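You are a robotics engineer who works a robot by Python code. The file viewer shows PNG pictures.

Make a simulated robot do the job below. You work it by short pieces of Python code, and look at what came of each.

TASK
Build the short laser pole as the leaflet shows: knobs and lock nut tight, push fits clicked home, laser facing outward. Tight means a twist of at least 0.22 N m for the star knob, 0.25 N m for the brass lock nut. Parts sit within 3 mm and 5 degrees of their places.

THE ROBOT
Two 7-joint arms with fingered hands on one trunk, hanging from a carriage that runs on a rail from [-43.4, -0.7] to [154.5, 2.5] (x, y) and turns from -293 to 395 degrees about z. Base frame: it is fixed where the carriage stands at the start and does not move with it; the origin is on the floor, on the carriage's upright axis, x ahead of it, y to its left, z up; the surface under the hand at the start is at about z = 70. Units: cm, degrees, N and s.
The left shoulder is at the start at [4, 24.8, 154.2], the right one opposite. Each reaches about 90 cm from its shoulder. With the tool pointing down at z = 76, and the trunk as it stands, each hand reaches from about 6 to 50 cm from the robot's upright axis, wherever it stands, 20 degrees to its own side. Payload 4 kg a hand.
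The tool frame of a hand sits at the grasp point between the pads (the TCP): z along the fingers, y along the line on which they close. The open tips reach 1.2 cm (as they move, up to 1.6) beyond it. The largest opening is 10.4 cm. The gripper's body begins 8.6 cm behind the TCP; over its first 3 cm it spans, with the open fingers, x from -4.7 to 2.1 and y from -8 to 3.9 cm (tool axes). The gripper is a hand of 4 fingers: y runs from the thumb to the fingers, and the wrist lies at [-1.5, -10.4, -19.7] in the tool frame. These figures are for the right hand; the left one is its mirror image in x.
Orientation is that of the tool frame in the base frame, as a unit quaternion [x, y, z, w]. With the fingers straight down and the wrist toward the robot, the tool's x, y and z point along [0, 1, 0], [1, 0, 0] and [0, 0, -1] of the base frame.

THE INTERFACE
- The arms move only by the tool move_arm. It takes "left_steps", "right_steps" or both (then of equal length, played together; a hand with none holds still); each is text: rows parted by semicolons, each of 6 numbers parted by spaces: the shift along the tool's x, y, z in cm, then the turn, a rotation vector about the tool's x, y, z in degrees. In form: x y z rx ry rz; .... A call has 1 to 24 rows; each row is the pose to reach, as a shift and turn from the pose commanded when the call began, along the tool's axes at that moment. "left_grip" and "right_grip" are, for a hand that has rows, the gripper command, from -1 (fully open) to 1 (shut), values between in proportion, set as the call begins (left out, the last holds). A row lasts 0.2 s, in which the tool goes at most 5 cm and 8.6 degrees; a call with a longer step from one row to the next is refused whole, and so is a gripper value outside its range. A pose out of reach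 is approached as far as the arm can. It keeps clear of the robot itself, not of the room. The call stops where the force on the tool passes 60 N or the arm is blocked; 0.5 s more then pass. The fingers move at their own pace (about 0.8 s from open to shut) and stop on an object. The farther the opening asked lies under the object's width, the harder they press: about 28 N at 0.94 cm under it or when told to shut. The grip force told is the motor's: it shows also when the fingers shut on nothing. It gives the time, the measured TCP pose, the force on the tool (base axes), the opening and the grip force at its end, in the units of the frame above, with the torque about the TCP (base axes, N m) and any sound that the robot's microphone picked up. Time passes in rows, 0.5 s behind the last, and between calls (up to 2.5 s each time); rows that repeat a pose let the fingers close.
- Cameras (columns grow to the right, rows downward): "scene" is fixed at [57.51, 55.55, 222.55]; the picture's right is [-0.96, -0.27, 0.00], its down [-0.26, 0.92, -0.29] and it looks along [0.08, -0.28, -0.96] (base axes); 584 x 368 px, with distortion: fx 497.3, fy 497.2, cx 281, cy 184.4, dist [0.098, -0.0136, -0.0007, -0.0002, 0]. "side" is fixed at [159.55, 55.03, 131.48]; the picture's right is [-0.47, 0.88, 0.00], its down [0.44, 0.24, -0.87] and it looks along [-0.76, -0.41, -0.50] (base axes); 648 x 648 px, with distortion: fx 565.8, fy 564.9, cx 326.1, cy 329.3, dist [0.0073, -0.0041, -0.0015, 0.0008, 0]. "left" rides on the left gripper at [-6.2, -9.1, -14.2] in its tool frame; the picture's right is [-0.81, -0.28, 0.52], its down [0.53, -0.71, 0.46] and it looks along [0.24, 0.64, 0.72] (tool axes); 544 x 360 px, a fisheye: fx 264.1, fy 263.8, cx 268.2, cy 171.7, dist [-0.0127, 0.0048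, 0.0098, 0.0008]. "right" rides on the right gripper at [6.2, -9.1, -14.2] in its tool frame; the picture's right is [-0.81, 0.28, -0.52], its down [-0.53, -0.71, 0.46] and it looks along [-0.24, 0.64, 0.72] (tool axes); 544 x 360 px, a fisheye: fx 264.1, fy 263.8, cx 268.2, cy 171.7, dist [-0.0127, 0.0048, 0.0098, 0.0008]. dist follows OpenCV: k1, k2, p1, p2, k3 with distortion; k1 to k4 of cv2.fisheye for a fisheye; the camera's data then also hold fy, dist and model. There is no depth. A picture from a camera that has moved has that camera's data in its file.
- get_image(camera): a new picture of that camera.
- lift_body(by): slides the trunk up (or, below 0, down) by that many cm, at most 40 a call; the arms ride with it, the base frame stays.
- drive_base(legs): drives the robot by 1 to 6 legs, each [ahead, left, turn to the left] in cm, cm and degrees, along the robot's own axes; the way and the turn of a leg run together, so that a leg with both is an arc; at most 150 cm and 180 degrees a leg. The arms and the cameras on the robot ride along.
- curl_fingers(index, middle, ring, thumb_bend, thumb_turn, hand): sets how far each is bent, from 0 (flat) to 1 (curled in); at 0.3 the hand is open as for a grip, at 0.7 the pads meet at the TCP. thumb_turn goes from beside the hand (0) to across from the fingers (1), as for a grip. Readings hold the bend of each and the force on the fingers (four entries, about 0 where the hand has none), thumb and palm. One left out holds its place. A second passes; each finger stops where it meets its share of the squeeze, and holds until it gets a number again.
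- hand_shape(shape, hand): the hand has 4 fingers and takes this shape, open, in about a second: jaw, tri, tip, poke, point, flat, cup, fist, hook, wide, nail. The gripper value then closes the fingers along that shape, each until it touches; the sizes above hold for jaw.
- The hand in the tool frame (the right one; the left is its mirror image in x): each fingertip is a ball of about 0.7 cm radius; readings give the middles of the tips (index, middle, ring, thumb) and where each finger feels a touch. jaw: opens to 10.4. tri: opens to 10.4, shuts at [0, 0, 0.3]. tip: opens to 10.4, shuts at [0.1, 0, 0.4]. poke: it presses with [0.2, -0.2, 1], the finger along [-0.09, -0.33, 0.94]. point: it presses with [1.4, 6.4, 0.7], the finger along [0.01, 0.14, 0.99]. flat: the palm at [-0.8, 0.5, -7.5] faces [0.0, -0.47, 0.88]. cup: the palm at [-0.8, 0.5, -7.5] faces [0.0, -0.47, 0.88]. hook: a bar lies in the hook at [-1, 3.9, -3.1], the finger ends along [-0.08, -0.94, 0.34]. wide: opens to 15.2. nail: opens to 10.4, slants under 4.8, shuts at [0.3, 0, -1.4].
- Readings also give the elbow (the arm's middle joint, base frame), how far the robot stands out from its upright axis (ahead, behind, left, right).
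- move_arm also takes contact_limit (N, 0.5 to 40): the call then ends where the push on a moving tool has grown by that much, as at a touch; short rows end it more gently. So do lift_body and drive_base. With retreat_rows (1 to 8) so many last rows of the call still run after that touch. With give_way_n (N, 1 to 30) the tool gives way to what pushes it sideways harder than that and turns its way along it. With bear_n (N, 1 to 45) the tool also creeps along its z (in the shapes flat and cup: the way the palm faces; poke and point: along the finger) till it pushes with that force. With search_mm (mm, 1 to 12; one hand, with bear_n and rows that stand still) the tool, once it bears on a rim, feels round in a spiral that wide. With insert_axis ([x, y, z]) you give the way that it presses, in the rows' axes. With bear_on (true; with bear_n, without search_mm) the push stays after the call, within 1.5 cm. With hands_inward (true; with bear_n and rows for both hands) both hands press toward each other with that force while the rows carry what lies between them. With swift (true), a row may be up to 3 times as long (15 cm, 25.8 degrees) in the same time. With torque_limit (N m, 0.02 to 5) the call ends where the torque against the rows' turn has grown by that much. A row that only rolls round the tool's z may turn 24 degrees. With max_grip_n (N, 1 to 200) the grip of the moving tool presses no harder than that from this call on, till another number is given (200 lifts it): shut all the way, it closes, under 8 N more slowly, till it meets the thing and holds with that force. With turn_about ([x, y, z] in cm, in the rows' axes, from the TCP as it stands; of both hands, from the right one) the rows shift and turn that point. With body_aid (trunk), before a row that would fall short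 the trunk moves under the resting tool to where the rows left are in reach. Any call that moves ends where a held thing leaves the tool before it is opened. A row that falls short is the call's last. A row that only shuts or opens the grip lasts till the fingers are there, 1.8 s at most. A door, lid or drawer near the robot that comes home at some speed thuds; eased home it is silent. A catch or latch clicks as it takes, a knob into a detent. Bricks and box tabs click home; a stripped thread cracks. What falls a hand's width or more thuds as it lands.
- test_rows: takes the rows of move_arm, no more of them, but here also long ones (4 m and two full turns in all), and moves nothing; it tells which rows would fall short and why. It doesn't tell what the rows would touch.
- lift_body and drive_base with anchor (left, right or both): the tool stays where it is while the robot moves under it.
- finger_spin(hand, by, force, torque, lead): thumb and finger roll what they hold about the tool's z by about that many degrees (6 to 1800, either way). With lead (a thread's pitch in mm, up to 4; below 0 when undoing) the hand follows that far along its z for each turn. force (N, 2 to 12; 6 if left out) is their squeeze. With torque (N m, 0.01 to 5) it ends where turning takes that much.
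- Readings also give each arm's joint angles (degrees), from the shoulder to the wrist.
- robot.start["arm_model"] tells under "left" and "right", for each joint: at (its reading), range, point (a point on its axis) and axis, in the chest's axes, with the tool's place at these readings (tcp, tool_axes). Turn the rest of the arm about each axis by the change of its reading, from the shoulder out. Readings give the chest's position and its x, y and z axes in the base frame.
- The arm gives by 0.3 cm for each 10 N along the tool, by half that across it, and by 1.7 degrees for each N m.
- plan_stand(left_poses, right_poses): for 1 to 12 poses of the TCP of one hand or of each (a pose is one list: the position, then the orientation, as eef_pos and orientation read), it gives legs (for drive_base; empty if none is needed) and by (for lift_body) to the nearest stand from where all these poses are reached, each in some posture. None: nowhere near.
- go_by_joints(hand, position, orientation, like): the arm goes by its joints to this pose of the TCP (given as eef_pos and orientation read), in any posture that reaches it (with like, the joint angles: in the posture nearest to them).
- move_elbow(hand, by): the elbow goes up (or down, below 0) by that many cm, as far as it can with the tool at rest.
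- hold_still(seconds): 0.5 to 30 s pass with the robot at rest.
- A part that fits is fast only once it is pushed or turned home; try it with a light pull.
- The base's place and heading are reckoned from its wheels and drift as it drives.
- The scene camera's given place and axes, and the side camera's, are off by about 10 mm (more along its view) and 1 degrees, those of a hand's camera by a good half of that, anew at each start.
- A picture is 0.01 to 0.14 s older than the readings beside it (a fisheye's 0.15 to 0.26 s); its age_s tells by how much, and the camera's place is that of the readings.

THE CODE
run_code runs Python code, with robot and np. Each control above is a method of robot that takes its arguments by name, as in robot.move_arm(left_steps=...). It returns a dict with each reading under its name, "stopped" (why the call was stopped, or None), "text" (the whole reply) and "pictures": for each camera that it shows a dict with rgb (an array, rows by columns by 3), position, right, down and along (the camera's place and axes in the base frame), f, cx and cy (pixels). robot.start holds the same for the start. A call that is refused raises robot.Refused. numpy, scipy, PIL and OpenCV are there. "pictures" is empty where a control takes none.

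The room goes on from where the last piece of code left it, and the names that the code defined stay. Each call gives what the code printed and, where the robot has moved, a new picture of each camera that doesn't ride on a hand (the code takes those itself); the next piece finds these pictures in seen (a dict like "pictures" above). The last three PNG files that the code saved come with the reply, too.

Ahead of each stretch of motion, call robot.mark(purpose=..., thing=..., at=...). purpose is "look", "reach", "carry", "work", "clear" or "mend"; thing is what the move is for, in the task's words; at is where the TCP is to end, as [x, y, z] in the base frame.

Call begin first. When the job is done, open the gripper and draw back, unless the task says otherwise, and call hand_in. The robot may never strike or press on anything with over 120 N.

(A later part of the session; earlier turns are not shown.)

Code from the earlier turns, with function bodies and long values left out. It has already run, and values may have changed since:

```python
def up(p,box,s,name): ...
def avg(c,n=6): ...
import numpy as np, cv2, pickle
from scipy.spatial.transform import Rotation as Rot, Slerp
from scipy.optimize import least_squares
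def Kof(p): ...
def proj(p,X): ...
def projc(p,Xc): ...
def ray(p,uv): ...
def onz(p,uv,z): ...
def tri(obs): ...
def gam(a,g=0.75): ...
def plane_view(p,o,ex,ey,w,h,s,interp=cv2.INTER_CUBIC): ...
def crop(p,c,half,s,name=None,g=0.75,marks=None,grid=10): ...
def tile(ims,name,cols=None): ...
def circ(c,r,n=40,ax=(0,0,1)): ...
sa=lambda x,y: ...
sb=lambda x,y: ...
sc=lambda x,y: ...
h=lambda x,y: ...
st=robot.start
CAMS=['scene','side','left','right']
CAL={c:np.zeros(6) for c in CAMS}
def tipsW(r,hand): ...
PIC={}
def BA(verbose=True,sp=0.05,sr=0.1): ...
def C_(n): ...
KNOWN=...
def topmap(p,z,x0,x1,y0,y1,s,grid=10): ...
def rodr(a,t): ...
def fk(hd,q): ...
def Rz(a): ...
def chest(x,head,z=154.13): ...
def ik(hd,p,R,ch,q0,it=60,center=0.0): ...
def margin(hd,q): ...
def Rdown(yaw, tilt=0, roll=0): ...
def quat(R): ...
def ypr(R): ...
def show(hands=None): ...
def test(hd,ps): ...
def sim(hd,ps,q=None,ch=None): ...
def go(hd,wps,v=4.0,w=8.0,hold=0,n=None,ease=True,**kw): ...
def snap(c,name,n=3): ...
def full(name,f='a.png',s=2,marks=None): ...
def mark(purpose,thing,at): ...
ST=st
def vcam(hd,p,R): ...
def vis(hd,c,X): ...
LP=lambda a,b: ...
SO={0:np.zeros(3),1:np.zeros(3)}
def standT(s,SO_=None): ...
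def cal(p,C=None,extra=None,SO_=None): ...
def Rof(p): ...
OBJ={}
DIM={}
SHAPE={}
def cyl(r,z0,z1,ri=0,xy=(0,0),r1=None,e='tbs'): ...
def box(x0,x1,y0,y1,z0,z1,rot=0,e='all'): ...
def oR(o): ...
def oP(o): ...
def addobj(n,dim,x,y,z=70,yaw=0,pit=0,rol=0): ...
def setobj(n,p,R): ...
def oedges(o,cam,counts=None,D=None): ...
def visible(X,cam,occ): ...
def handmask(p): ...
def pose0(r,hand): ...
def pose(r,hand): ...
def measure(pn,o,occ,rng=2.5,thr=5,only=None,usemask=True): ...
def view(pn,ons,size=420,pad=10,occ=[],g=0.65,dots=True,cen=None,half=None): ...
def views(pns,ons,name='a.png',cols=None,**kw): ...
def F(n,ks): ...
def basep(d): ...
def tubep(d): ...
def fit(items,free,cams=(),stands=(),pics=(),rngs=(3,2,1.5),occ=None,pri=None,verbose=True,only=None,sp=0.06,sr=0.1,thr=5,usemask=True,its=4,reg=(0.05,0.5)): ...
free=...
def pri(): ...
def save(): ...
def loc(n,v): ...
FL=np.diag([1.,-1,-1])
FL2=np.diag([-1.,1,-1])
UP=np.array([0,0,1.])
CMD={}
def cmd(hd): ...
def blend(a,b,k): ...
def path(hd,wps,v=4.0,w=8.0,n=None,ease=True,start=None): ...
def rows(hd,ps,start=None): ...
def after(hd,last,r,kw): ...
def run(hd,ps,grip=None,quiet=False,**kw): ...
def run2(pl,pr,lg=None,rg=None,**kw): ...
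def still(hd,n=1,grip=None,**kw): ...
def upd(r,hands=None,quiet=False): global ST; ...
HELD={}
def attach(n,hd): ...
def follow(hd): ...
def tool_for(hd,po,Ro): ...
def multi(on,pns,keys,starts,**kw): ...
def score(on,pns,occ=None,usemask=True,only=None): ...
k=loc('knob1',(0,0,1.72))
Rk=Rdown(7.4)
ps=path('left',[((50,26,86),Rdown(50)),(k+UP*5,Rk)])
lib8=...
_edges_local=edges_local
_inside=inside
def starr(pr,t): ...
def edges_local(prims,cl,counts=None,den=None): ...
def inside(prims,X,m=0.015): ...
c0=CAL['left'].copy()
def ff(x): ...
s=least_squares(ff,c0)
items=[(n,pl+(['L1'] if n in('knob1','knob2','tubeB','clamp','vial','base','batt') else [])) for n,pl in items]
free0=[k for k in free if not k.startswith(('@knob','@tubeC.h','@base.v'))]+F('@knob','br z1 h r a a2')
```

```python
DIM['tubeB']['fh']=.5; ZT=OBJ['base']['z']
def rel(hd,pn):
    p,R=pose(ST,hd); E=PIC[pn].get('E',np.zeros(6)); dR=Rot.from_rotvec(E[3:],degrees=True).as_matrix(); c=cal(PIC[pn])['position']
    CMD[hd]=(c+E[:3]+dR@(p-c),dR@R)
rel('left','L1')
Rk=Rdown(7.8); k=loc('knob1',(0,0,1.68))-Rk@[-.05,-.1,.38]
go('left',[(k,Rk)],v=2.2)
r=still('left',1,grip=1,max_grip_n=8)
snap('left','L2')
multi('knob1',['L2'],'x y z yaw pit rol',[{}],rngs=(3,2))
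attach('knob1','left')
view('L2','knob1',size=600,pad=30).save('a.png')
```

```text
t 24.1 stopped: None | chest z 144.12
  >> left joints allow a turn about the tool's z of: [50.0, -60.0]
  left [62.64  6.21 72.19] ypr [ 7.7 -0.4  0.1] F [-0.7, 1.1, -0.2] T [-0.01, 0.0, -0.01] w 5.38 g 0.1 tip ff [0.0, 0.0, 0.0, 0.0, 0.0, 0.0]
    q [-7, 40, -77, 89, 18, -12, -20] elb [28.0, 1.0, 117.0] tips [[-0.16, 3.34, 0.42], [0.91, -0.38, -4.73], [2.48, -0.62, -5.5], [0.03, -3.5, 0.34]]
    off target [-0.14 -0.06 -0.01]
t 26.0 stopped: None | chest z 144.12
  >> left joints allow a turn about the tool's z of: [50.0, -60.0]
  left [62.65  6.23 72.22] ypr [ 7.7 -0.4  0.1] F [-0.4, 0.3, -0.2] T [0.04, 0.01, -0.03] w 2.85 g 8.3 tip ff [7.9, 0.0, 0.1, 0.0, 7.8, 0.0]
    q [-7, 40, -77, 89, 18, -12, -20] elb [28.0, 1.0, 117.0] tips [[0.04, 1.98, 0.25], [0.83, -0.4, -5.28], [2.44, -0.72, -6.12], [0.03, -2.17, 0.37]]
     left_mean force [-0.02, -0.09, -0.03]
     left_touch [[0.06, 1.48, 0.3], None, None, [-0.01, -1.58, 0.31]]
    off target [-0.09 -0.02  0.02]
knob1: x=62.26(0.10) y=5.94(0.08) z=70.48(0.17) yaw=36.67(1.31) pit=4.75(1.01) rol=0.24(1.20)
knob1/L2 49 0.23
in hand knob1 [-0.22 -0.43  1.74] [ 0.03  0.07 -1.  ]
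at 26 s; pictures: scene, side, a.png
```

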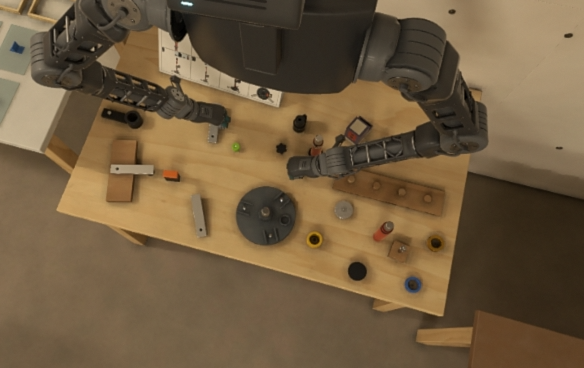

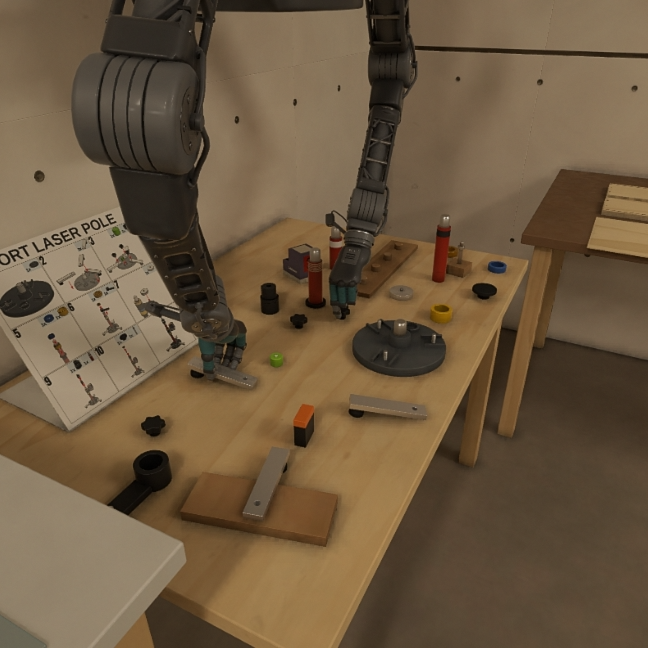

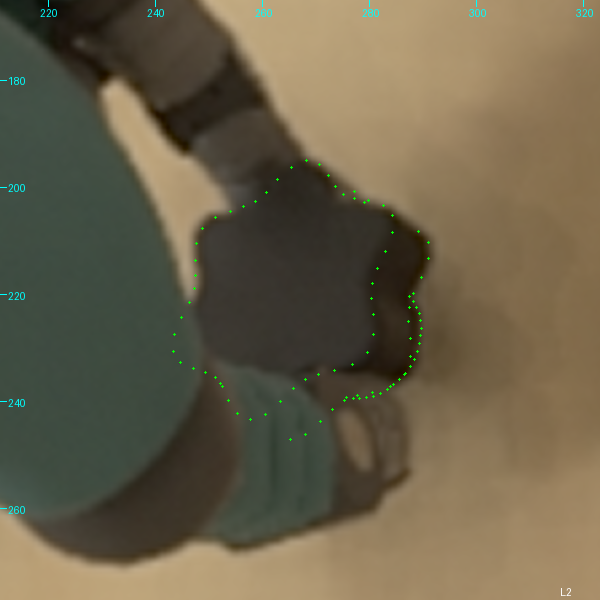

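```python
OBJ['knob1'].update(z=ZT,pit=0,rol=0,x=62.6,y=6.2); fit([('knob1',['L2'])],F('knob1','x y yaw'),rngs=(3,2,1.5)); attach('knob1','left')
multi('leg3',['R4','D4'],'x y z yaw pit rol',[{}],rngs=(2,)); attach('leg3','right')
def stud(a,z): return loc('base',Rz(a)@[DIM['base']['px'],0,z])
def legR(a): return Rz(OBJ['base']['yaw']+a)
hv,Rh=tool_for('right',stud(240,3.67+.6),legR(240))
p,R=cmd('right')
pr_=path('right',[(p+UP*3.5+[-.5,0,0],R),((80,4,79.5),blend((p,R),(hv,Rh),.5)[1]),(hv+[2,-1,1.8],Rh),(hv,Rh)],v=3.5)
p,R=cmd('left')
pl_=path('left',[(p+UP*4.5,R),((55,16,81),Rdown(22)),((48,27,82),Rdown(40))],v=3.8)
sim('right',pr_); sim('left',pl_); print(len(pl_),len(pr_),hv,ypr(Rh))
mark('carry','leg',hv)
run2(pl_,pr_)
follow('right'); follow('left')
snap('right','R6'); snap('left','L6'); snap('side','D6'); snap('scene','S6')
tile([view(n,['leg3','base'],size=660,occ=['leg3','base']) for n in('R6','L6','D6','S6')],'a.png',2)
```

```text
knob1: x=62.58(0.03) y=6.12(0.02) yaw=38.43(1.29)
knob1/L2 38 0.29
in hand knob1 [-0.08 -0.08  2.08] [-0.01 -0.   -1.  ]
leg3: x=92.95(0.02) y=1.78(0.01) z=70.50(0.03) yaw=278.66(0.21) pit=-9.60(0.34) rol=0.55(0.42)
leg3/R4 212 0.20 | leg3/D4 141 0.34
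in hand leg3 [-5.94 -0.59  0.85] [-0.   -0.01 -1.  ]
sim err 0.01 margin 32 elbow ymin -7 [-22.   9. -56.  83. -16. -27.   1.] [100.  -5. 113.]
sim err 0.00 margin 35 elbow ymin -1 [ -4.  60. -57. 104.  29. -15.   2.] [ 20.   4. 126.]
10 13 [62.28 11.31 75.25] [153.18  -0.05   0.28]
t 29.2 stopped: None | chest z 144.12
  >> left joints allow a turn about the tool's z of: [10.0, -70.0] | right joints allow a turn about the tool's z of: [10.0, -120.0]
  left [48.12 26.98 81.86] ypr [39.8 -0.2 -0.4] F [0.2, 0.3, -0.5] T [0.0, 0.02, 0.0] w 2.75 g 7.9 tip ff [7.8, 0.1, 0.0, 0.0, 7.8, 0.0]
    q [-5, 59, -56, 104, 31, -14, -1] elb [20.0, 3.0, 125.0] tips [[0.04, 1.98, 0.25], [0.78, -0.22, -5.89], [2.51, -0.4, -6.61], [0.16, -2.18, 0.29]]
     left_touch [[-0.01, 1.55, 0.41], None, None, [0.1, -1.6, 0.29]]
  right [62.24 11.22 75.24] ypr [153.2  -0.    0.2] F [0.3, 1.0, -1.5] T [0.01, -0.02, -0.01] w 2.04 g 13.2 jaw ff [8.0, 2.5, 2.5, 0.1, 13.1, 0.0]
    q [-30, 3, -44, 83, -8, -24, -20] elb [96.0, -9.0, 115.0] tips [[0.56, 1.5, 0.38], [-1.01, 1.58, 0.41], [-2.82, 1.54, 0.01], [-0.03, -2.19, 0.28]]
     right_touch [[0.63, 1.2, 0.44], [-0.99, 1.16, 0.38], [-2.66, 1.05, 0.01], [-0.01, -1.66, 0.24]]
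at 29 s; pictures: scene, side, a.png
```

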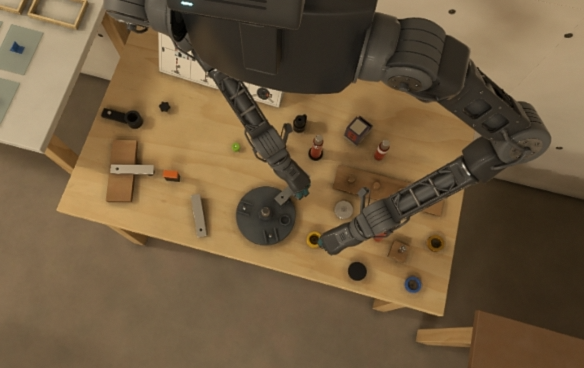

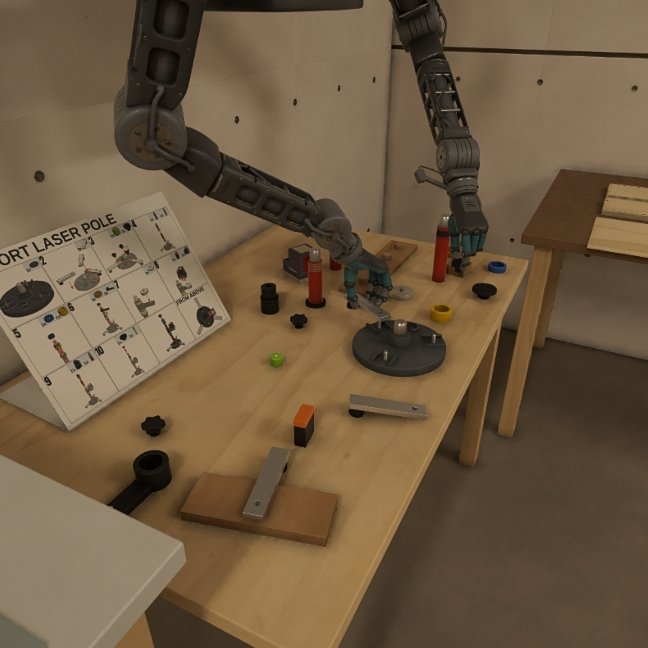

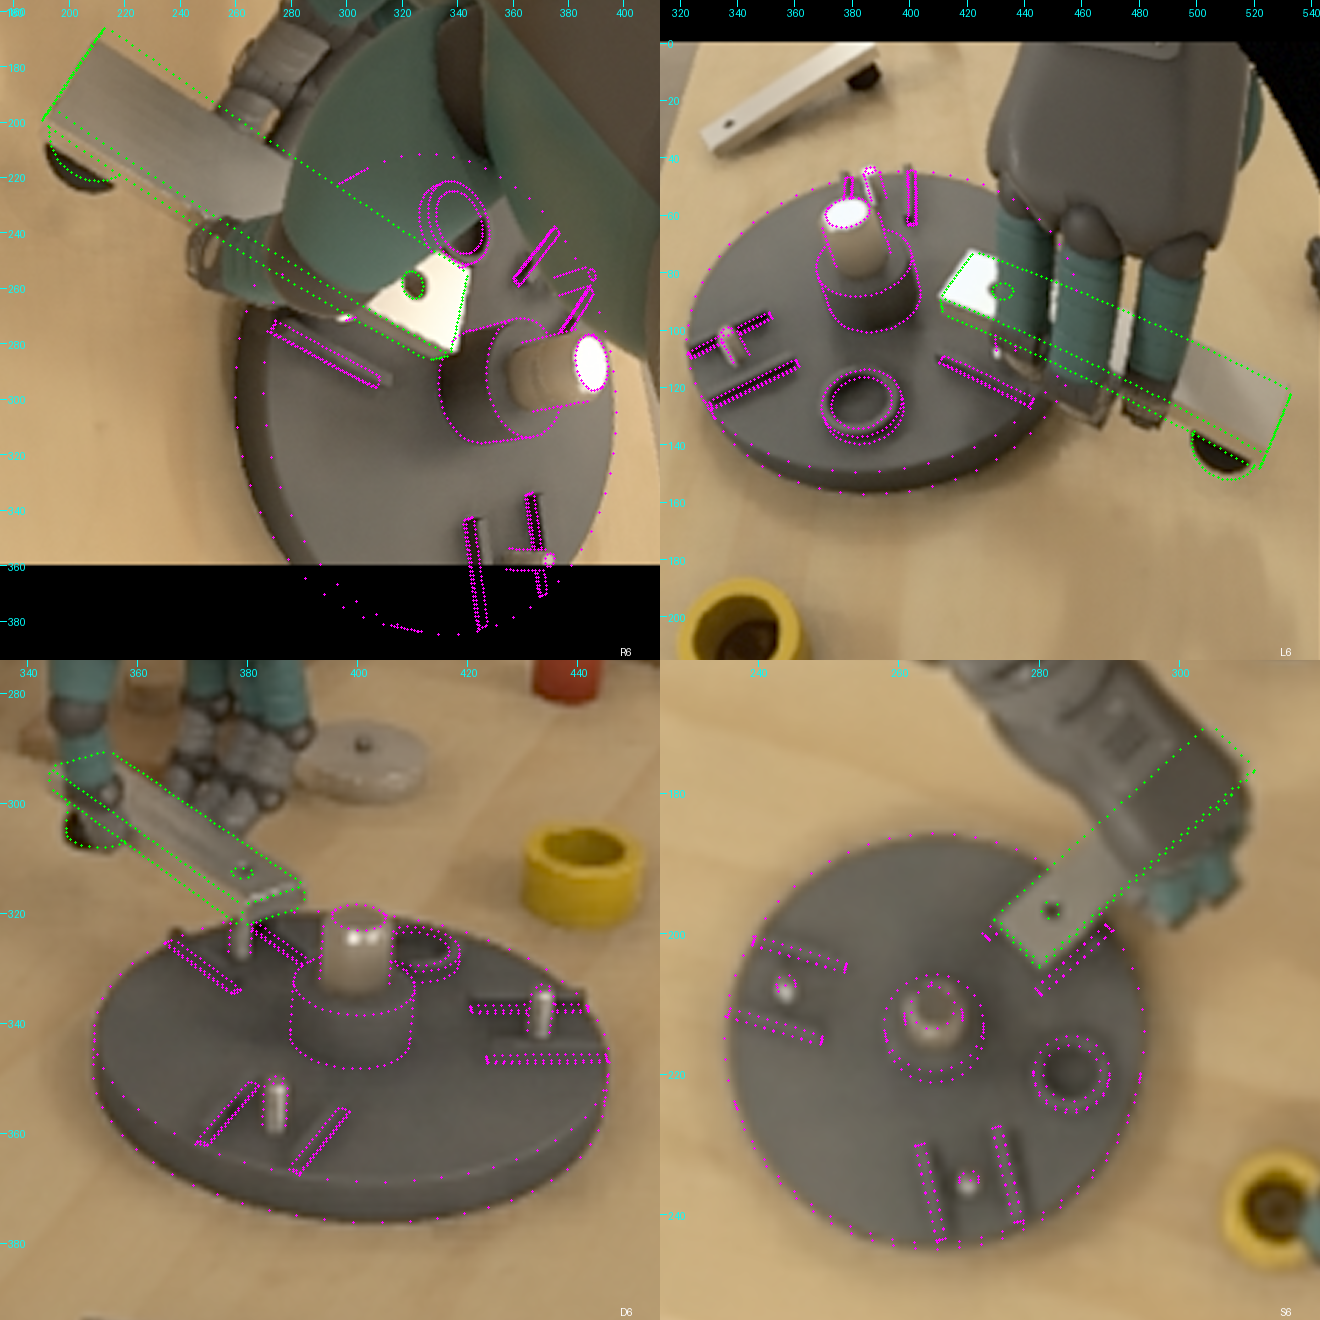

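```python
DIM['base'].update(rz=2.3,g=1.52,rw=.38,r0=4.5,r1=8.9)
fit([('base',['R6','L6','D0','S0','R1','R0','L0','R2','L1']),('leg3',['R6','L6','D6','S6']),('leg1',['L6','R1','D0']),('yellow',['L6','D0','L0'])],F('base','yaw')+F('leg3','x y z yaw pit rol')+F('@base','R h hr hz sr sz vr vi vz vx px pz pr r0 r1 g rw rz'),pics=['R6','L6'],occ={'base':[],'leg3':[]},rngs=(2.5,1.5,1.2),its=3)
print('hole - stud',oP(OBJ['leg3'])-stud(240,3.67),'yaw',OBJ['leg3']['yaw']%360-OBJ['base']['yaw'])
tile([view(n,['leg3','base'],size=660,occ=['leg3','base']) for n in('R6','L6')],'a.png',2)
```

```text
base: yaw=-0.79(0.05)
leg3: x=65.43(0.01) y=16.28(0.02) z=74.53(0.02) yaw=-119.17(0.12) pit=0.70(0.17) rol=0.29(0.48)
@base: R=9.19(0.01) h=1.64(0.01) hr=2.14(0.01) hz=3.91(0.02) sr=1.23(0.01) sz=6.60(0.02) vr=1.51(0.01) vi=1.43(0.01) vz=2.07(0.01) vx=6.28(0.01) px=6.81(0.01) pz=3.62(0.03) pr=0.43(0.01) r0=4.66(0.01) r1=8.80(0.02) g=1.50(0.01) rw=0.39(0.01) rz=2.28(0.01)
R6 [-0.02  0.03 -0.02  0.01 -0.01  0.04] L6 [-0.08 -0.07  0.01 -0.04 -0.04 -0.1 ] 
{'D0': 0.24, 'D6': 0.23, 'L0': 0.21, 'L1': 0.35, 'L6': 0.26, 'R0': 0.22, 'R1': 0.25, 'R2': 0.23, 'R6': 0.27, 'S0': 0.3, 'S6': 0.39}
hole - stud [-0.05 -0.05  0.72] yaw 241.61730603836162
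at 29 s; pictures: a.png
```

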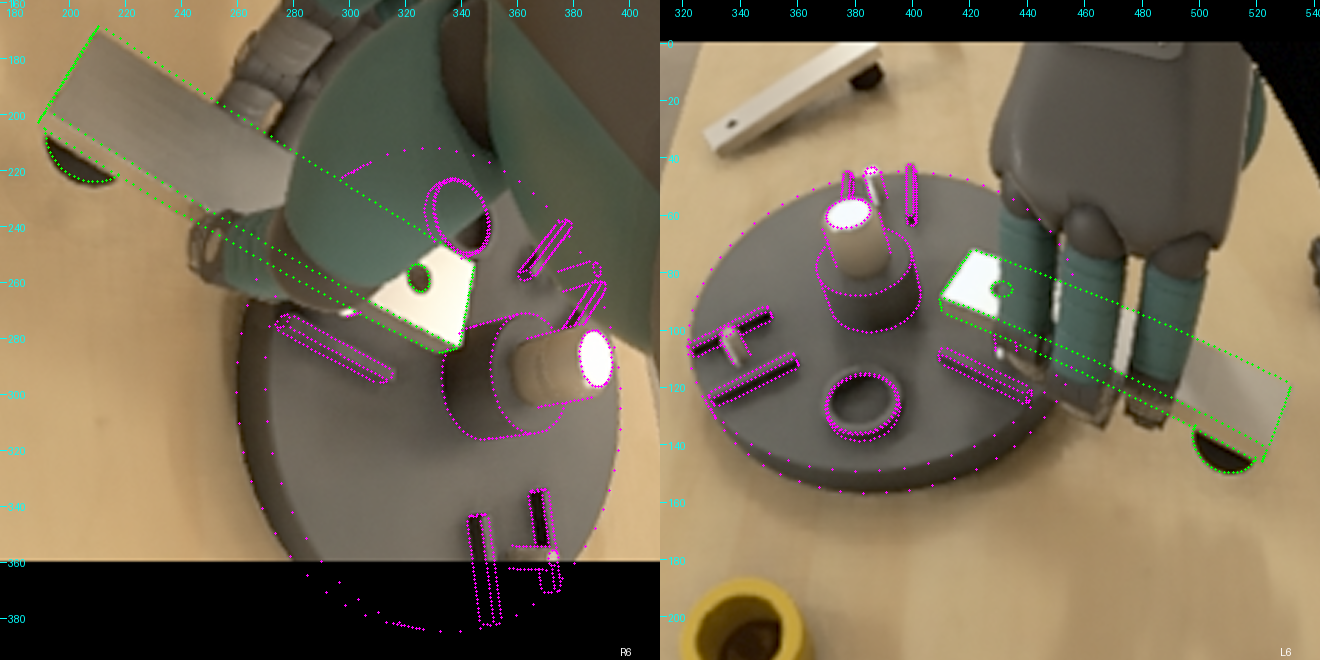

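```python
def attc(n,hd):
    p,R=cmd(hd); HELD[hd]=(n,R.T@(oP(OBJ[n])-p),R.T@oR(OBJ[n]))
attc('leg3','right')
a=tool_for('right',stud(240,3.62+.25),legR(240)); b=tool_for('right',stud(240,1.64-.12),legR(240))
ps=path('right',[a],n=2,ease=False)+path('right',[b],n=7,ease=False,start=a)
mark('carry','leg',b[0])
run('right',ps,contact_limit=5)
follow('right'); print(oP(OBJ['leg3'])-stud(240,1.64))
snap('right','R7'); snap('left','L7'); snap('side','D7')
tile([view(n,['leg3'],size=480,occ=['base']) for n in('R7','L7','D7')],'a.png')
```

```text
t 31.8 stopped: stopped in row 9 (right hand): the force on the tool changed by as much as was asked; the commanded pose now lies on the row's line, as far along as the tool got | chest z 144.12
  >> right joints allow a turn about the tool's z of: [10.0, -110.0] | stopped in row 9 (right hand): the force on the tool changed by as much as was asked; the commanded pose now lies on the row's line, as far along as the tool got
  right [62.22 11.48 72.65] ypr [151.6   1.    0.1] F [0.5, 0.2, 0.7] T [-0.01, -0.01, 0.03] w 2.18 g 13.6 jaw ff [8.4, 2.3, 2.8, 0.0, 13.7, 0.1]
    q [-28, 1, -43, 76, -7, -20, -19] elb [95.0, -7.0, 114.0] tips [[0.56, 1.5, 0.38], [-1.1, 1.61, 0.45], [-2.72, 1.54, 0.03], [-0.03, -2.19, 0.28]]
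     right_touch [[0.64, 1.26, 0.4], [-1.09, 1.07, 0.49], [-2.69, 1.05, 0.03], [0.03, -1.72, 0.38]]
    off target [0.04 0.05 0.2 ]
[0.04 0.05 0.04]
at 32 s; pictures: scene, side, a.png
```

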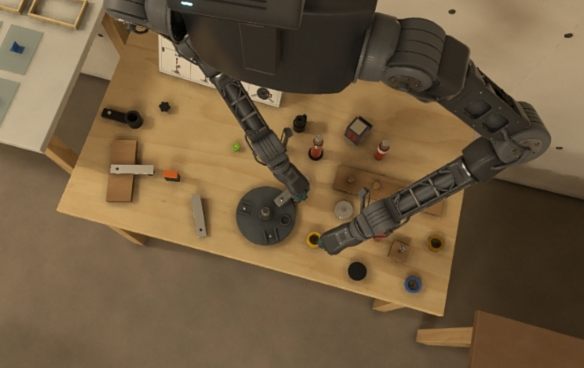

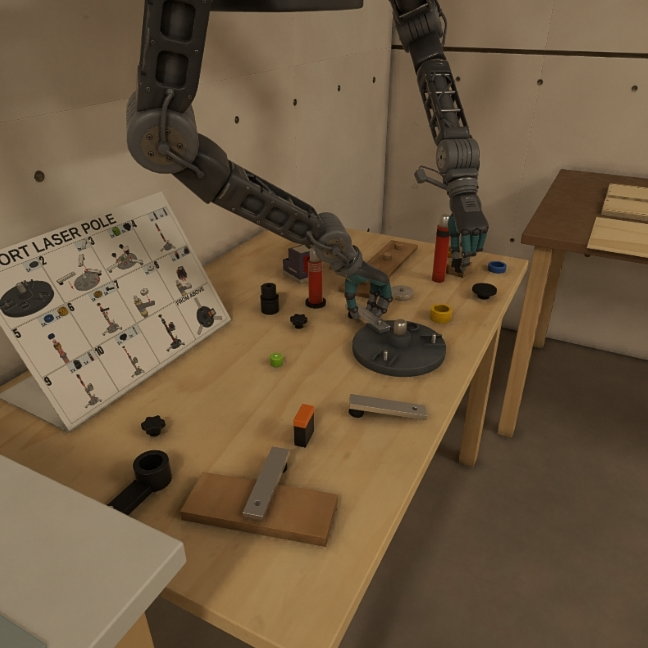

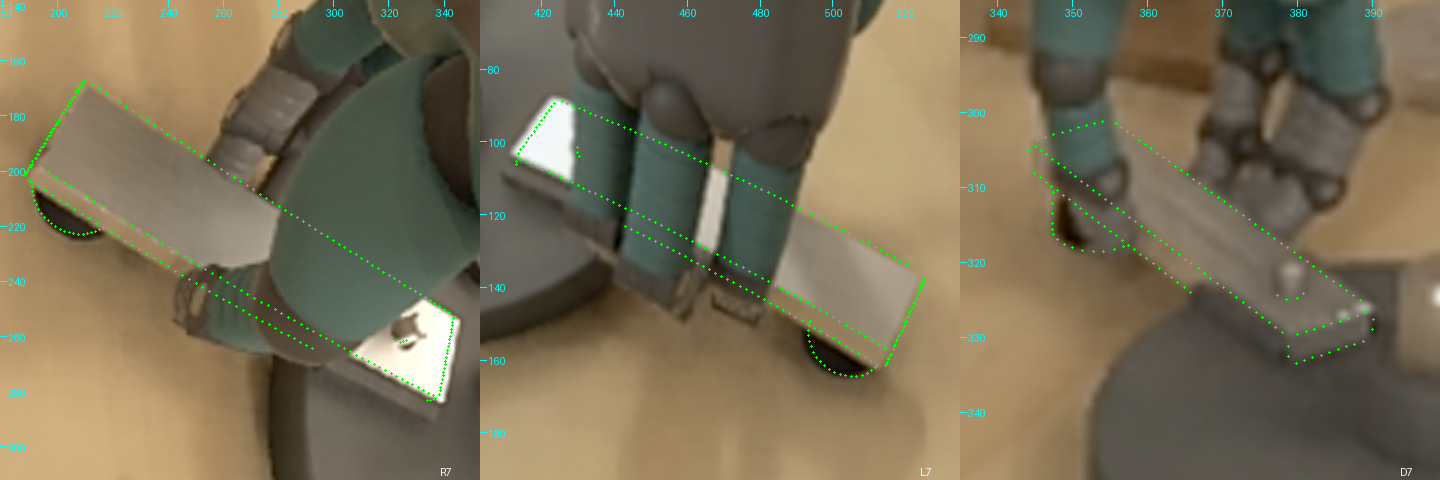

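```python
setobj('leg3',stud(240,DIM['base']['h']),legR(240))
def leggrasp(po,Ro,flip=False,xg=6.2,zg=.8):
    Rg=Ro@(FL2 if flip else FL); return po+Ro@[xg,0,zg]+Rg@[0,.2,0],Rg
def chain(hd,wps,**kw):
    ps=[];s=cmd(hd)
    for w_ in wps:
        ps+=path(hd,[w_],start=s,**kw); s=ps[-1]
    return ps
def simv(hd,wps):
    q=np.array(ST[hd+'_joint angles']); s=cmd(hd)
    for w_ in wps:
        ps=path(hd,[w_],start=s); s=ps[-1]; print(np.round(w_[0]),ypr(w_[1]).round(0),end=' '); q=sim(hd,ps,q)
l1=(oP(OBJ['leg1']),oR(OBJ['leg1'])); l2=(oP(OBJ['leg2']),oR(OBJ['leg2']))
s0=(stud(0,1.64),legR(0)); s120=(stud(120,1.64),legR(120))
A=[leggrasp(*l1),leggrasp(*s0),leggrasp(*l2,flip=True,xg=5),leggrasp(*s120,flip=True,xg=5)]
simv('right',A)
r=robot.test_rows(right_steps=rows('right',A)); print(r['text'])
B=[leggrasp(*l1,flip=True),leggrasp(*s0,flip=True),leggrasp(*l2),leggrasp(*s120)]
simv('right',B)
r=robot.test_rows(right_steps=rows('right',B)); print(r['text'])
```

```text
[89. 26. 72.] [207.  10.   0.] sim err 0.01 margin 32 elbow ymin -4 [  19.   33.  -71.   65.   89.  -55. -102.] [111.  17. 117.]
[82. 22. 73.] [269.   0.   0.] sim err 0.01 margin 41 elbow ymin 17 [  23.   20.  -83.   66.   67.  -74. -131.] [104.  19. 115.]
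[112.  20.  73.] [286.  -0.   0.] sim err 0.01 margin 9 elbow ymin 15 [  21.   51.  -85.   73.   67.  -68. -163.] [119.  15. 123.]
[63. 32. 73.] [209.   0.   0.] sim err 0.01 margin 12 elbow ymin 16 [  24.   -4.  -63.   36.   71.  -51. -100.] [ 91.  20. 115.]
every row is in reach
right fingertips at the last pose, as now bent (base frame): [[62.1, 31.1, 72.4], [61.1, 32.5, 72.4], [60.5, 33.9, 72.8], [65.0, 33.4, 72.5]]
[90. 27. 72.] [ 27. -10.   0.] sim err 0.01 margin 2 elbow ymin -12 [-17.  -1. -25.  74. -47. -76. 106.] [ 95.  -1. 112.]
[82. 22. 73.] [89.  0.  0.] sim err 0.00 margin 24 elbow ymin -3 [-19.  23. -53.  86. -49. -46.  91.] [107.  -2. 114.]
[111.  20.  73.] [106.   0.   0.] sim err 0.01 margin 28 elbow ymin -2 [-25.  57. -48.  81. -91. -19. 144.] [123.   1. 126.]
[63. 34. 73.] [29.  0.  0.] sim err 30.23 margin 1 elbow ymin -2 [ 21. -22. -49.   6. -38. -71. 141.] [ 82.  18. 118.]
right hand would fall short: row 4 (row 4: the arm would meet the robot's body; short by 6.6 cm and 10.0 degrees; the last pose is in reach with the trunk moved by -15.0 cm; with body_aid the robot looks for a place from which the rows are in reach)
right fingertips at the last pose, as now bent (base frame): [[63.9, 34.8, 72.4], [64.8, 33.4, 72.4], [65.5, 31.9, 72.8], [60.9, 32.5, 72.5]]
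at 32 s; pictures: scene, side
```

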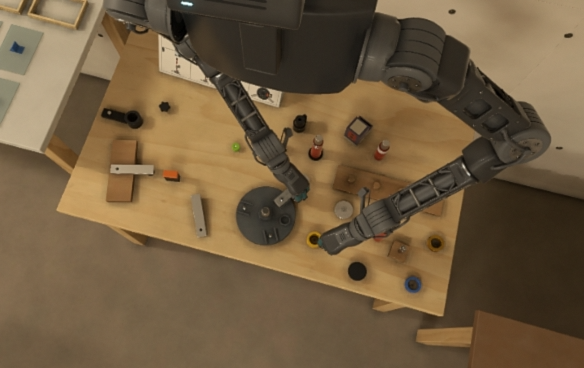

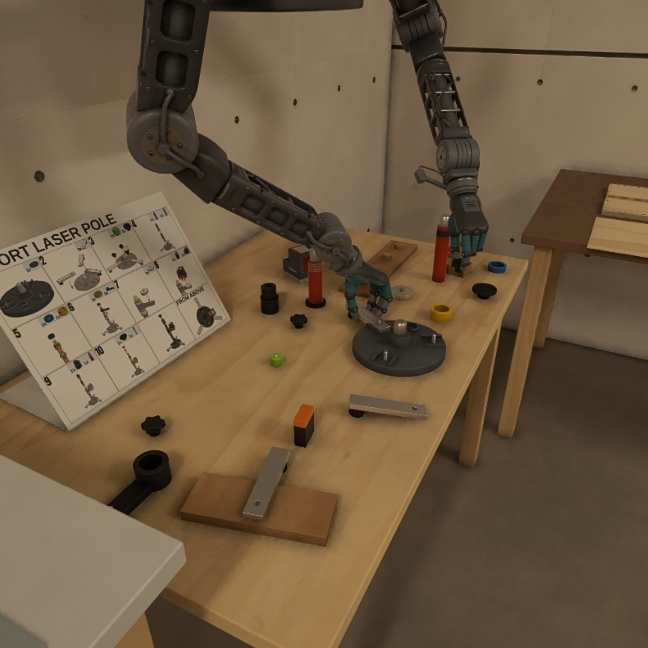

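```python
p,R=cmd('right')
mark('clear','leg',p+UP*4)
g,Rg=leggrasp(*l1)
ps=[(p,R)]+path('right',[(p+UP*4,R),((76,15,80.5),Rdown(180,4)),(g-Rg[:,2]*4.5,Rg),(g,Rg)],v=3.5)
run('right',ps[:1],grip=0.0,quiet=True)
mark('reach','leg',g)
run('right',ps[1:])
snap('right','R8'); snap('left','L8'); snap('side','D8'); snap('scene','S8')
fit([('leg1',['R8'])],[],pics=['R8'],rngs=(3,1.5))
rel('right','R8'); p,R=cmd('right'); print('tips in leg frame',(p+np.array(ST['right_fingertips'])@R.T-oP(OBJ['leg1']))@oR(OBJ['leg1']))
fit([('leg3',['L8','D8','S8'])],F('leg3','x y z yaw pit'),rngs=(2,1.5),occ={'leg3':['base']}); print(oP(OBJ['leg3'])-stud(240,1.64))
tile([view('R8','leg1',size=480),view('L8','leg3',size=480,occ=['base']),view('D8','leg3',size=480,occ=['base'])],'a.png')
```

```text
t 36.3 stopped: None | chest z 144.15
  >> right joints allow a turn about the tool's z of: [120.0, -120.0]
  right [89.21 26.4  72.74] ypr [206.8   9.4   0.1] F [-0.2, 0.0, -0.4] T [0.01, 0.01, -0.01] w 5.14 g 0.1 jaw ff [0.0, 0.0, 0.1, 0.0, 0.1, 0.1]
    q [14, 33, -64, 66, 84, -58, -102] elb [111.0, 15.0, 117.0] tips [[0.52, 3.31, 0.4], [-1.19, 3.31, 0.39], [-2.7, 3.39, -0.01], [0.01, -3.37, 0.27]]
    off target [ 0.06 -0.1   0.45]

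R8 [-0.05  0.07  0.06  0.09  0.11  0.03] leg1/R8 208 0.33
tips in leg frame [[ 6.81 -3.53  0.92]
 [ 5.1  -3.53  0.94]
 [ 3.59 -3.61  1.35]
 [ 6.29  3.15  1.06]]
leg3: x=65.61(0.02) y=16.46(0.01) z=71.87(0.03) yaw=-120.44(0.19) pit=1.42(0.25)
leg3/L8 238 0.14 | leg3/D8 129 0.61 | leg3/S8 110 0.29
[0.14 0.13 0.09]
at 36 s; pictures: scene, side, a.png
```

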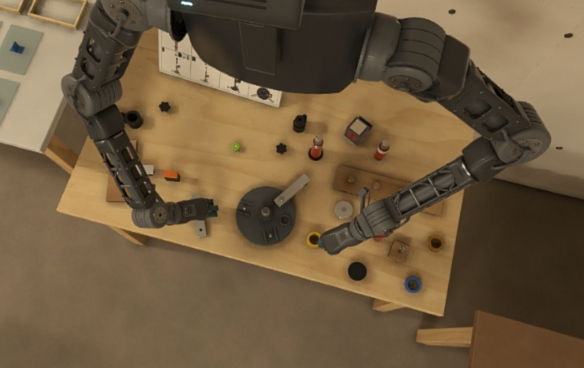

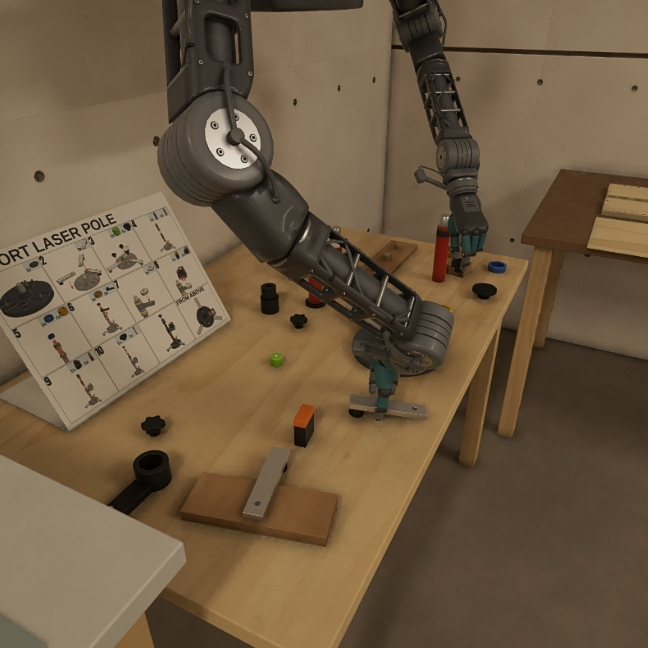

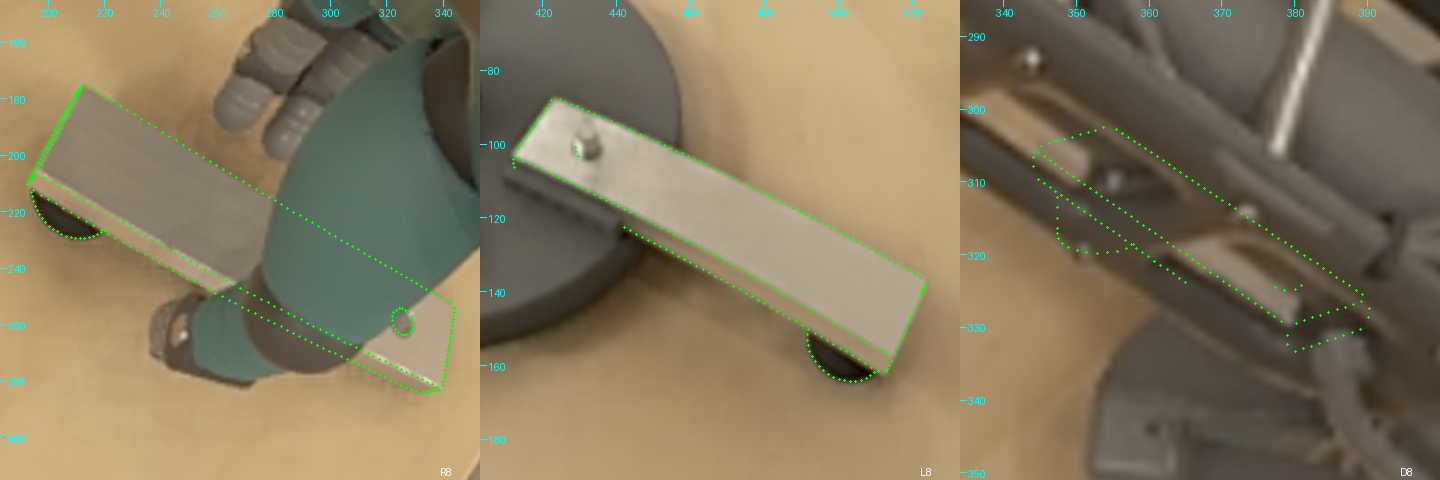

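```python
setobj('leg3',stud(240,DIM['base']['h']),legR(240))
def after(hd,last,r,kw):
    m=pose(r,hd); free_=np.linalg.norm(r[hd+'_ft_force'])<3
    if r['stopped'] or any(k in kw for k in('bear_n','give_way_n','turn_about','body_aid')) or np.linalg.norm(m[0]-last[0])>0.9 or 'short' in r['text']:
        ang=np.degrees(Rot.from_matrix(m[1].T@last[1]).magnitude())
        CMD[hd]=(m[0],blend(last,m,.2)[1] if ang<1.0 else m[1])
    else: CMD[hd]=(blend(last,m,0.4 if free_ else 0)[0],blend(last,m,0.25 if free_ else 0)[1])
def rel(hd,pn):
    p,R=pose(ST,hd); E=PIC[pn].get('E',np.zeros(6)); dR=Rot.from_rotvec(E[3:],degrees=True).as_matrix(); c=cal(PIC[pn])['position']
    CMD[hd]=(c+E[:3]+dR@(p-c),cmd(hd)[1])
go('right',[(g,Rg)],n=2,ease=False,quiet=True)
still('right',1,grip=1,max_grip_n=14)
snap('right','R9'); snap('side','D9')
multi('leg1',['R9','D9'],'x y z yaw pit',[{},dict(x=.3,y=.15,yaw=-4),dict(x=.15,y=.07,yaw=-2)],rngs=(3,2))
attc('leg1','right'); print(HELD['right'][1])
hv,Rh=tool_for('right',stud(0,3.62+.6),legR(0)); p,R=cmd('right')
ps=path('right',[(p+UP*3.2,R),(hv+[2.5,1,.9],blend((p,R),(hv,Rh),.8)[1]),(hv,Rh)],v=3)
mark('carry','leg',hv); run('right',ps); follow('right')
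snap('right','R10'); snap('left','L10'); snap('side','D10'); snap('scene','S10')
tile([view(n,['leg1','base'],size=600,occ=['leg1','base','leg3']) for n in('R10','L10','D10','S10')],'a.png',2)
```

```text
t 38.8 stopped: None | chest z 144.15
  >> right joints allow a turn about the tool's z of: [120.0, -120.0]
  right [89.09 26.41 72.02] ypr [206.8   9.9  -0.1] F [-0.7, 0.1, -0.2] T [0.02, -0.01, -0.03] w 2.43 g 13.9 jaw ff [7.4, 3.1, 2.1, 0.0, 12.6, 0.0]
    q [15, 32, -64, 64, 84, -58, -102] elb [111.0, 16.0, 117.0] tips [[0.6, 1.68, 0.46], [-1.12, 1.78, 0.32], [-2.7, 1.62, 0.14], [0.07, -2.09, 0.33]]
     right_mean force [0.04, 0.06, -0.08]
     right_touch [[0.63, 1.2, 0.41], [-1.04, 1.21, 0.3], [-2.72, 1.08, -0.02], [0.08, -1.58, 0.35]]
    off target [-0.09 -0.04 -0.22]
leg1: x=86.96(0.02) y=32.08(0.01) z=70.54(0.03) yaw=294.29(0.20) pit=-10.54(0.31)
leg1/R9 195 0.33 | leg1/D9 175 0.28
[-6.21 -0.6   0.57]
t 41.5 stopped: None | chest z 144.15
  >> right joints allow a turn about the tool's z of: [160.0, -110.0]
  right [81.9  21.72 74.58] ypr [271.6  -0.3   0.2] F [0.8, -0.6, -0.9] T [0.02, 0.0, 0.0] w 2.23 g 14.7 jaw ff [7.2, 3.5, 2.2, 0.0, 12.8, 0.1]
    q [23, 22, -83, 72, 65, -77, -130] elb [105.0, 19.0, 116.0] tips [[0.45, 1.8, 0.41], [-1.12, 1.78, 0.32], [-2.8, 1.53, -0.03], [0.0, -1.98, 0.34]]
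     right_touch [[0.46, 1.33, 0.36], [-1.14, 1.27, 0.33], [-2.74, 1.12, 0.08], [0.02, -1.49, 0.29]]
    off target [-0.11  0.05 -0.26]
at 41 s; pictures: scene, side, a.png
```

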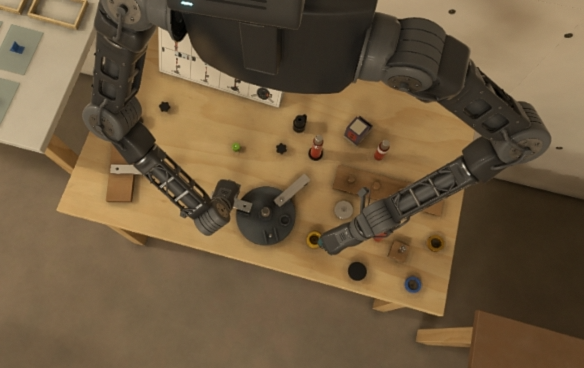

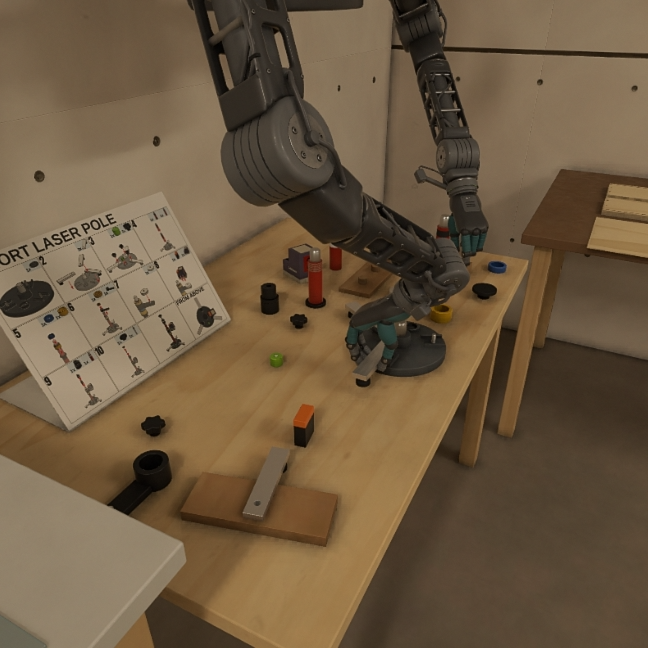

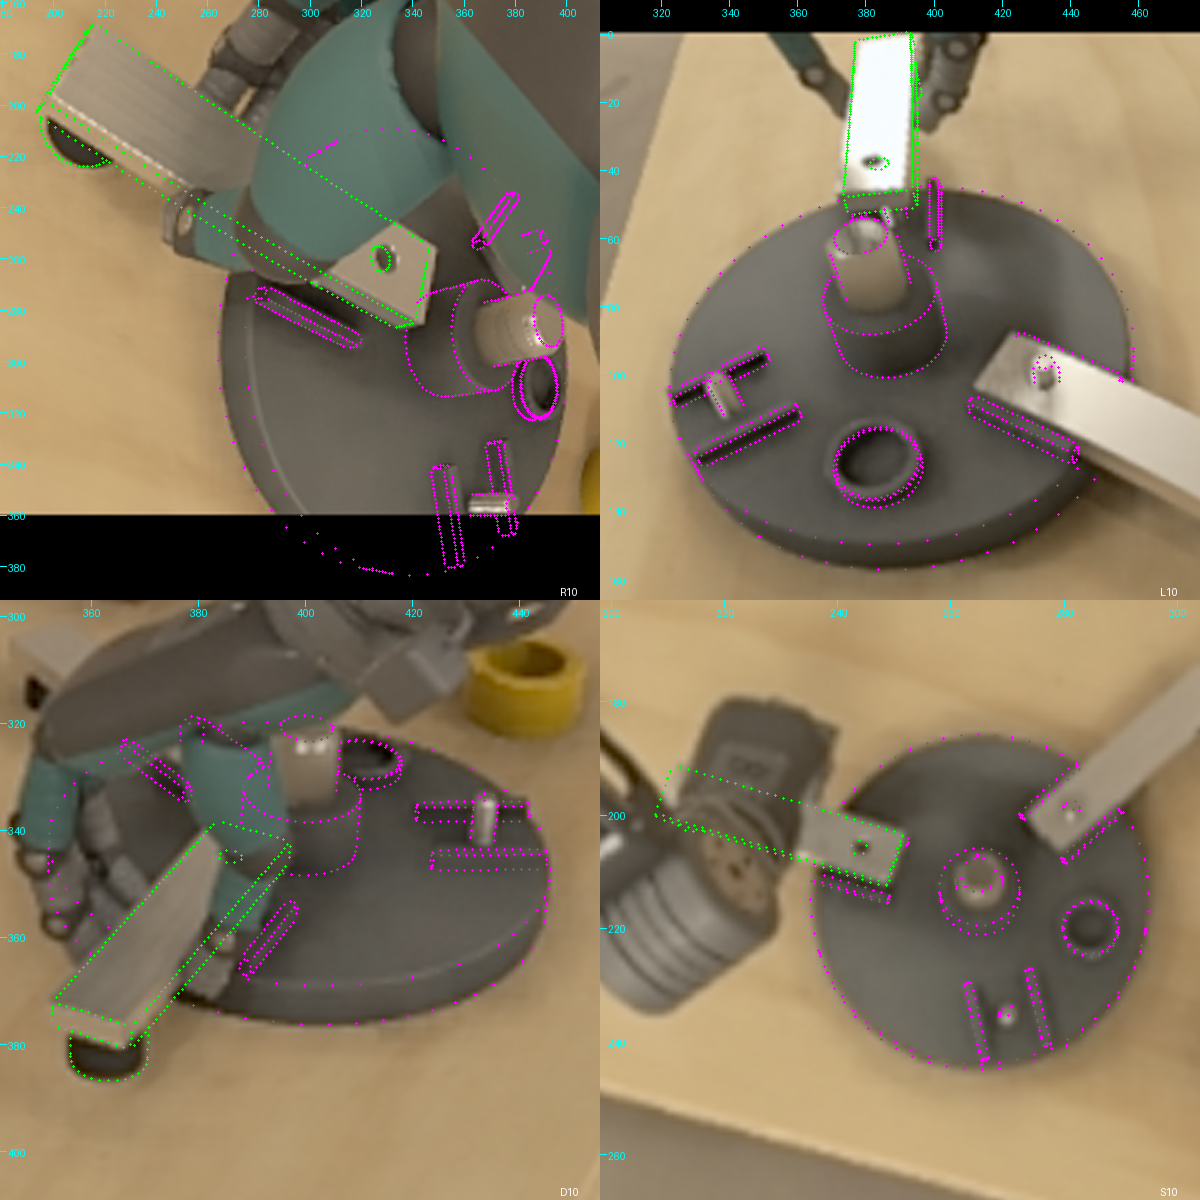

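```python
MOUNT={}
for hd,n in(('left','L0'),('right','R0')):
    p0,R0_=pose0(st,hd); MOUNT[hd]=(R0_.T@(PIC[n]['raw'][0]-p0),R0_.T@PIC[n]['raw'][1]); print(MOUNT[hd][0])
def ptcp(pn,useE=False):
    p=PIC[pn]; cal(p); t,Q=MOUNT[p['cam']]; R=p['raw'][1]@Q.T; x=p['raw'][0]-R@t; A,b=standT(p['stand']); x=A@x+b; R=A@R
    if useE and 'E' in p:
        E=p['E']; dR=Rot.from_rotvec(E[3:],degrees=True).as_matrix(); c=cal(p)['position']; x=c+E[:3]+dR@(x-c); R=dR@R
    return x,R
for n in('R1','R2','R3','R4','R6','R7','R8','R9','R10','L1','L2','L6','L7','L8','L10'):
    x,R=ptcp(n); m=pose(PIC[n]['st'],PIC[n]['cam']); print(n,x,x-m[0],Rot.from_matrix(R@m[1].T).as_rotvec(degrees=True))
DIM['base'].update(vr=1.68,vi=1.27,vz=2.15)
fit([('base',['R10','L10']),('leg1',['R10','L10','D10','S10'])],F('leg1','x y z yaw pit rol'),pics=['R10','L10'],occ={'base':['leg1','leg3'],'leg1':['base']},rngs=(3,2,1.2),its=3)
print('hole - stud',oP(OBJ['leg1'])-stud(0,3.62),'yaw',OBJ['leg1']['yaw']-OBJ['base']['yaw'])
tile([view(n,['leg1','base'],size=600,occ=['leg1','base','leg3']) for n in('R10','L10')],'a.png',2)
```

```text
[ -6.22  -9.06 -14.32]
[  6.32  -9.12 -14.25]
R1 [88.84 27.26 84.82] [0.01 0.17 0.01] [ 0.08 -0.07  0.12]
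R2 [87.9  -4.02 82.1 ] [-0.31  0.15 -0.11] [-0.04  0.03  0.  ]
R3 [93.48 -3.92 72.29] [-0.15  0.04 -0.  ] [ 0.07 -0.11  0.  ]
R4 [93.47 -3.9  72.3 ] [-0.16  0.04 -0.  ] [ 0.02 -0.03  0.07]
R6 [62.28 11.29 75.18] [ 0.04  0.07 -0.06] [-0.03 -0.15 -0.09]
R7 [62.32 11.55 72.61] [ 0.1   0.07 -0.04] [ 0.2  -0.12 -0.07]
R8 [89.14 26.29 72.5 ] [-0.07 -0.11 -0.24] [-0.06 -0.   -0.07]
R9 [89.13 26.48 72.03] [0.04 0.07 0.01] [ 0.14 -0.03 -0.04]
R10 [81.79 21.71 74.62] [-0.11 -0.01  0.04] [0.02 0.23 0.1 ]
L1 [62.53  6.36 76.6 ] [-0.17 -0.01 -0.03] [ 0.12 -0.08  0.17]
L2 [62.65  6.13 72.11] [-0.   -0.1  -0.11] [ 0.09 -0.09 -0.1 ]
L6 [48.06 26.97 81.86] [-0.06 -0.01 -0.  ] [0.14 0.03 0.14]
L7 [48.07 26.99 81.85] [-0.07 -0.01 -0.01] [0.15 0.02 0.13]
L8 [48.08 26.95 81.85] [-0.07 -0.01 -0.01] [0.12 0.02 0.13]
L10 [48.06 26.97 81.86] [-0.06 -0.01 -0.  ] [0.13 0.03 0.13]
leg1: x=75.60(0.02) y=22.23(0.01) z=74.23(0.02) yaw=-2.54(0.12) pit=1.51(0.19) rol=1.13(0.40)
R10 [ 0.   -0.   -0.02 -0.02 -0.14 -0.17] L10 [-0.07 -0.09  0.03 -0.09 -0.03 -0.05] base/R10 445 0.41 | base/L10 639 0.38 | leg1/R10 201 0.21 | leg1/L10 116 0.25 | leg1/D10 93 0.44 | leg1/S10 69 0.42
hole - stud [-0.18  0.14  0.47] yaw -1.7511270078924595
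at 41 s; pictures: a.png
```

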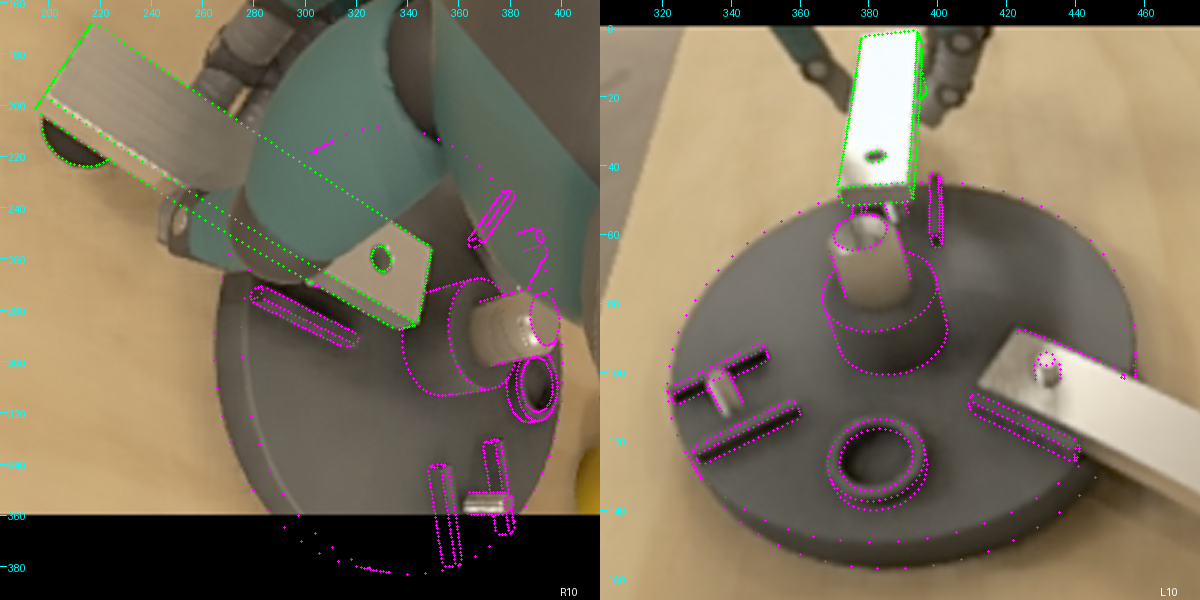

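```python
MOUNT['left']=(np.array([-6.24,-9.09,-14.27]),MOUNT['left'][1]); MOUNT['right']=(np.array([6.26,-9.1,-14.25]),MOUNT['right'][1])
def rel(hd,pn): CMD[hd]=(ptcp(pn,True)[0],cmd(hd)[1])
PIC['L10']['E']=PIC['L6']['E'].copy()
b0=dict(OBJ['base'])
fit([('base',['L6'])],F('base','x y yaw'),rngs=(2,1.2)); OBJ['base'].update(b0)
fit([('base',['R10','L10','S10']),('leg1',['R10','L10','D10','S10'])],F('base','x y yaw')+F('leg1','x y z yaw pit rol'),pics=['R10'],occ={'base':['leg1','leg3'],'leg1':['base']},rngs=(2,1.2),its=3)
print('hole - stud',oP(OBJ['leg1'])-stud(0,3.62),'yaw',OBJ['leg1']['yaw']-OBJ['base']['yaw'])
```

```text
base: x=68.99(0.01) y=22.21(0.01) yaw=-0.99(0.09)
base/L6 630 0.36
base: x=68.96(0.01) y=22.19(0.01) yaw=-0.81(0.08)
leg1: x=75.60(0.02) y=22.24(0.01) z=74.23(0.02) yaw=-2.59(0.12) pit=1.51(0.18) rol=1.16(0.40)
R10 [-0.01 -0.   -0.03 -0.02 -0.19 -0.19] base/R10 458 0.43 | base/L10 640 0.38 | base/S10 362 0.33 | leg1/R10 202 0.21 | leg1/L10 115 0.23 | leg1/D10 93 0.47 | leg1/S10 68 0.43
hole - stud [-0.18  0.15  0.47] yaw -1.7732212706070611
at 41 s; pictures: none, as the robot has not moved
```

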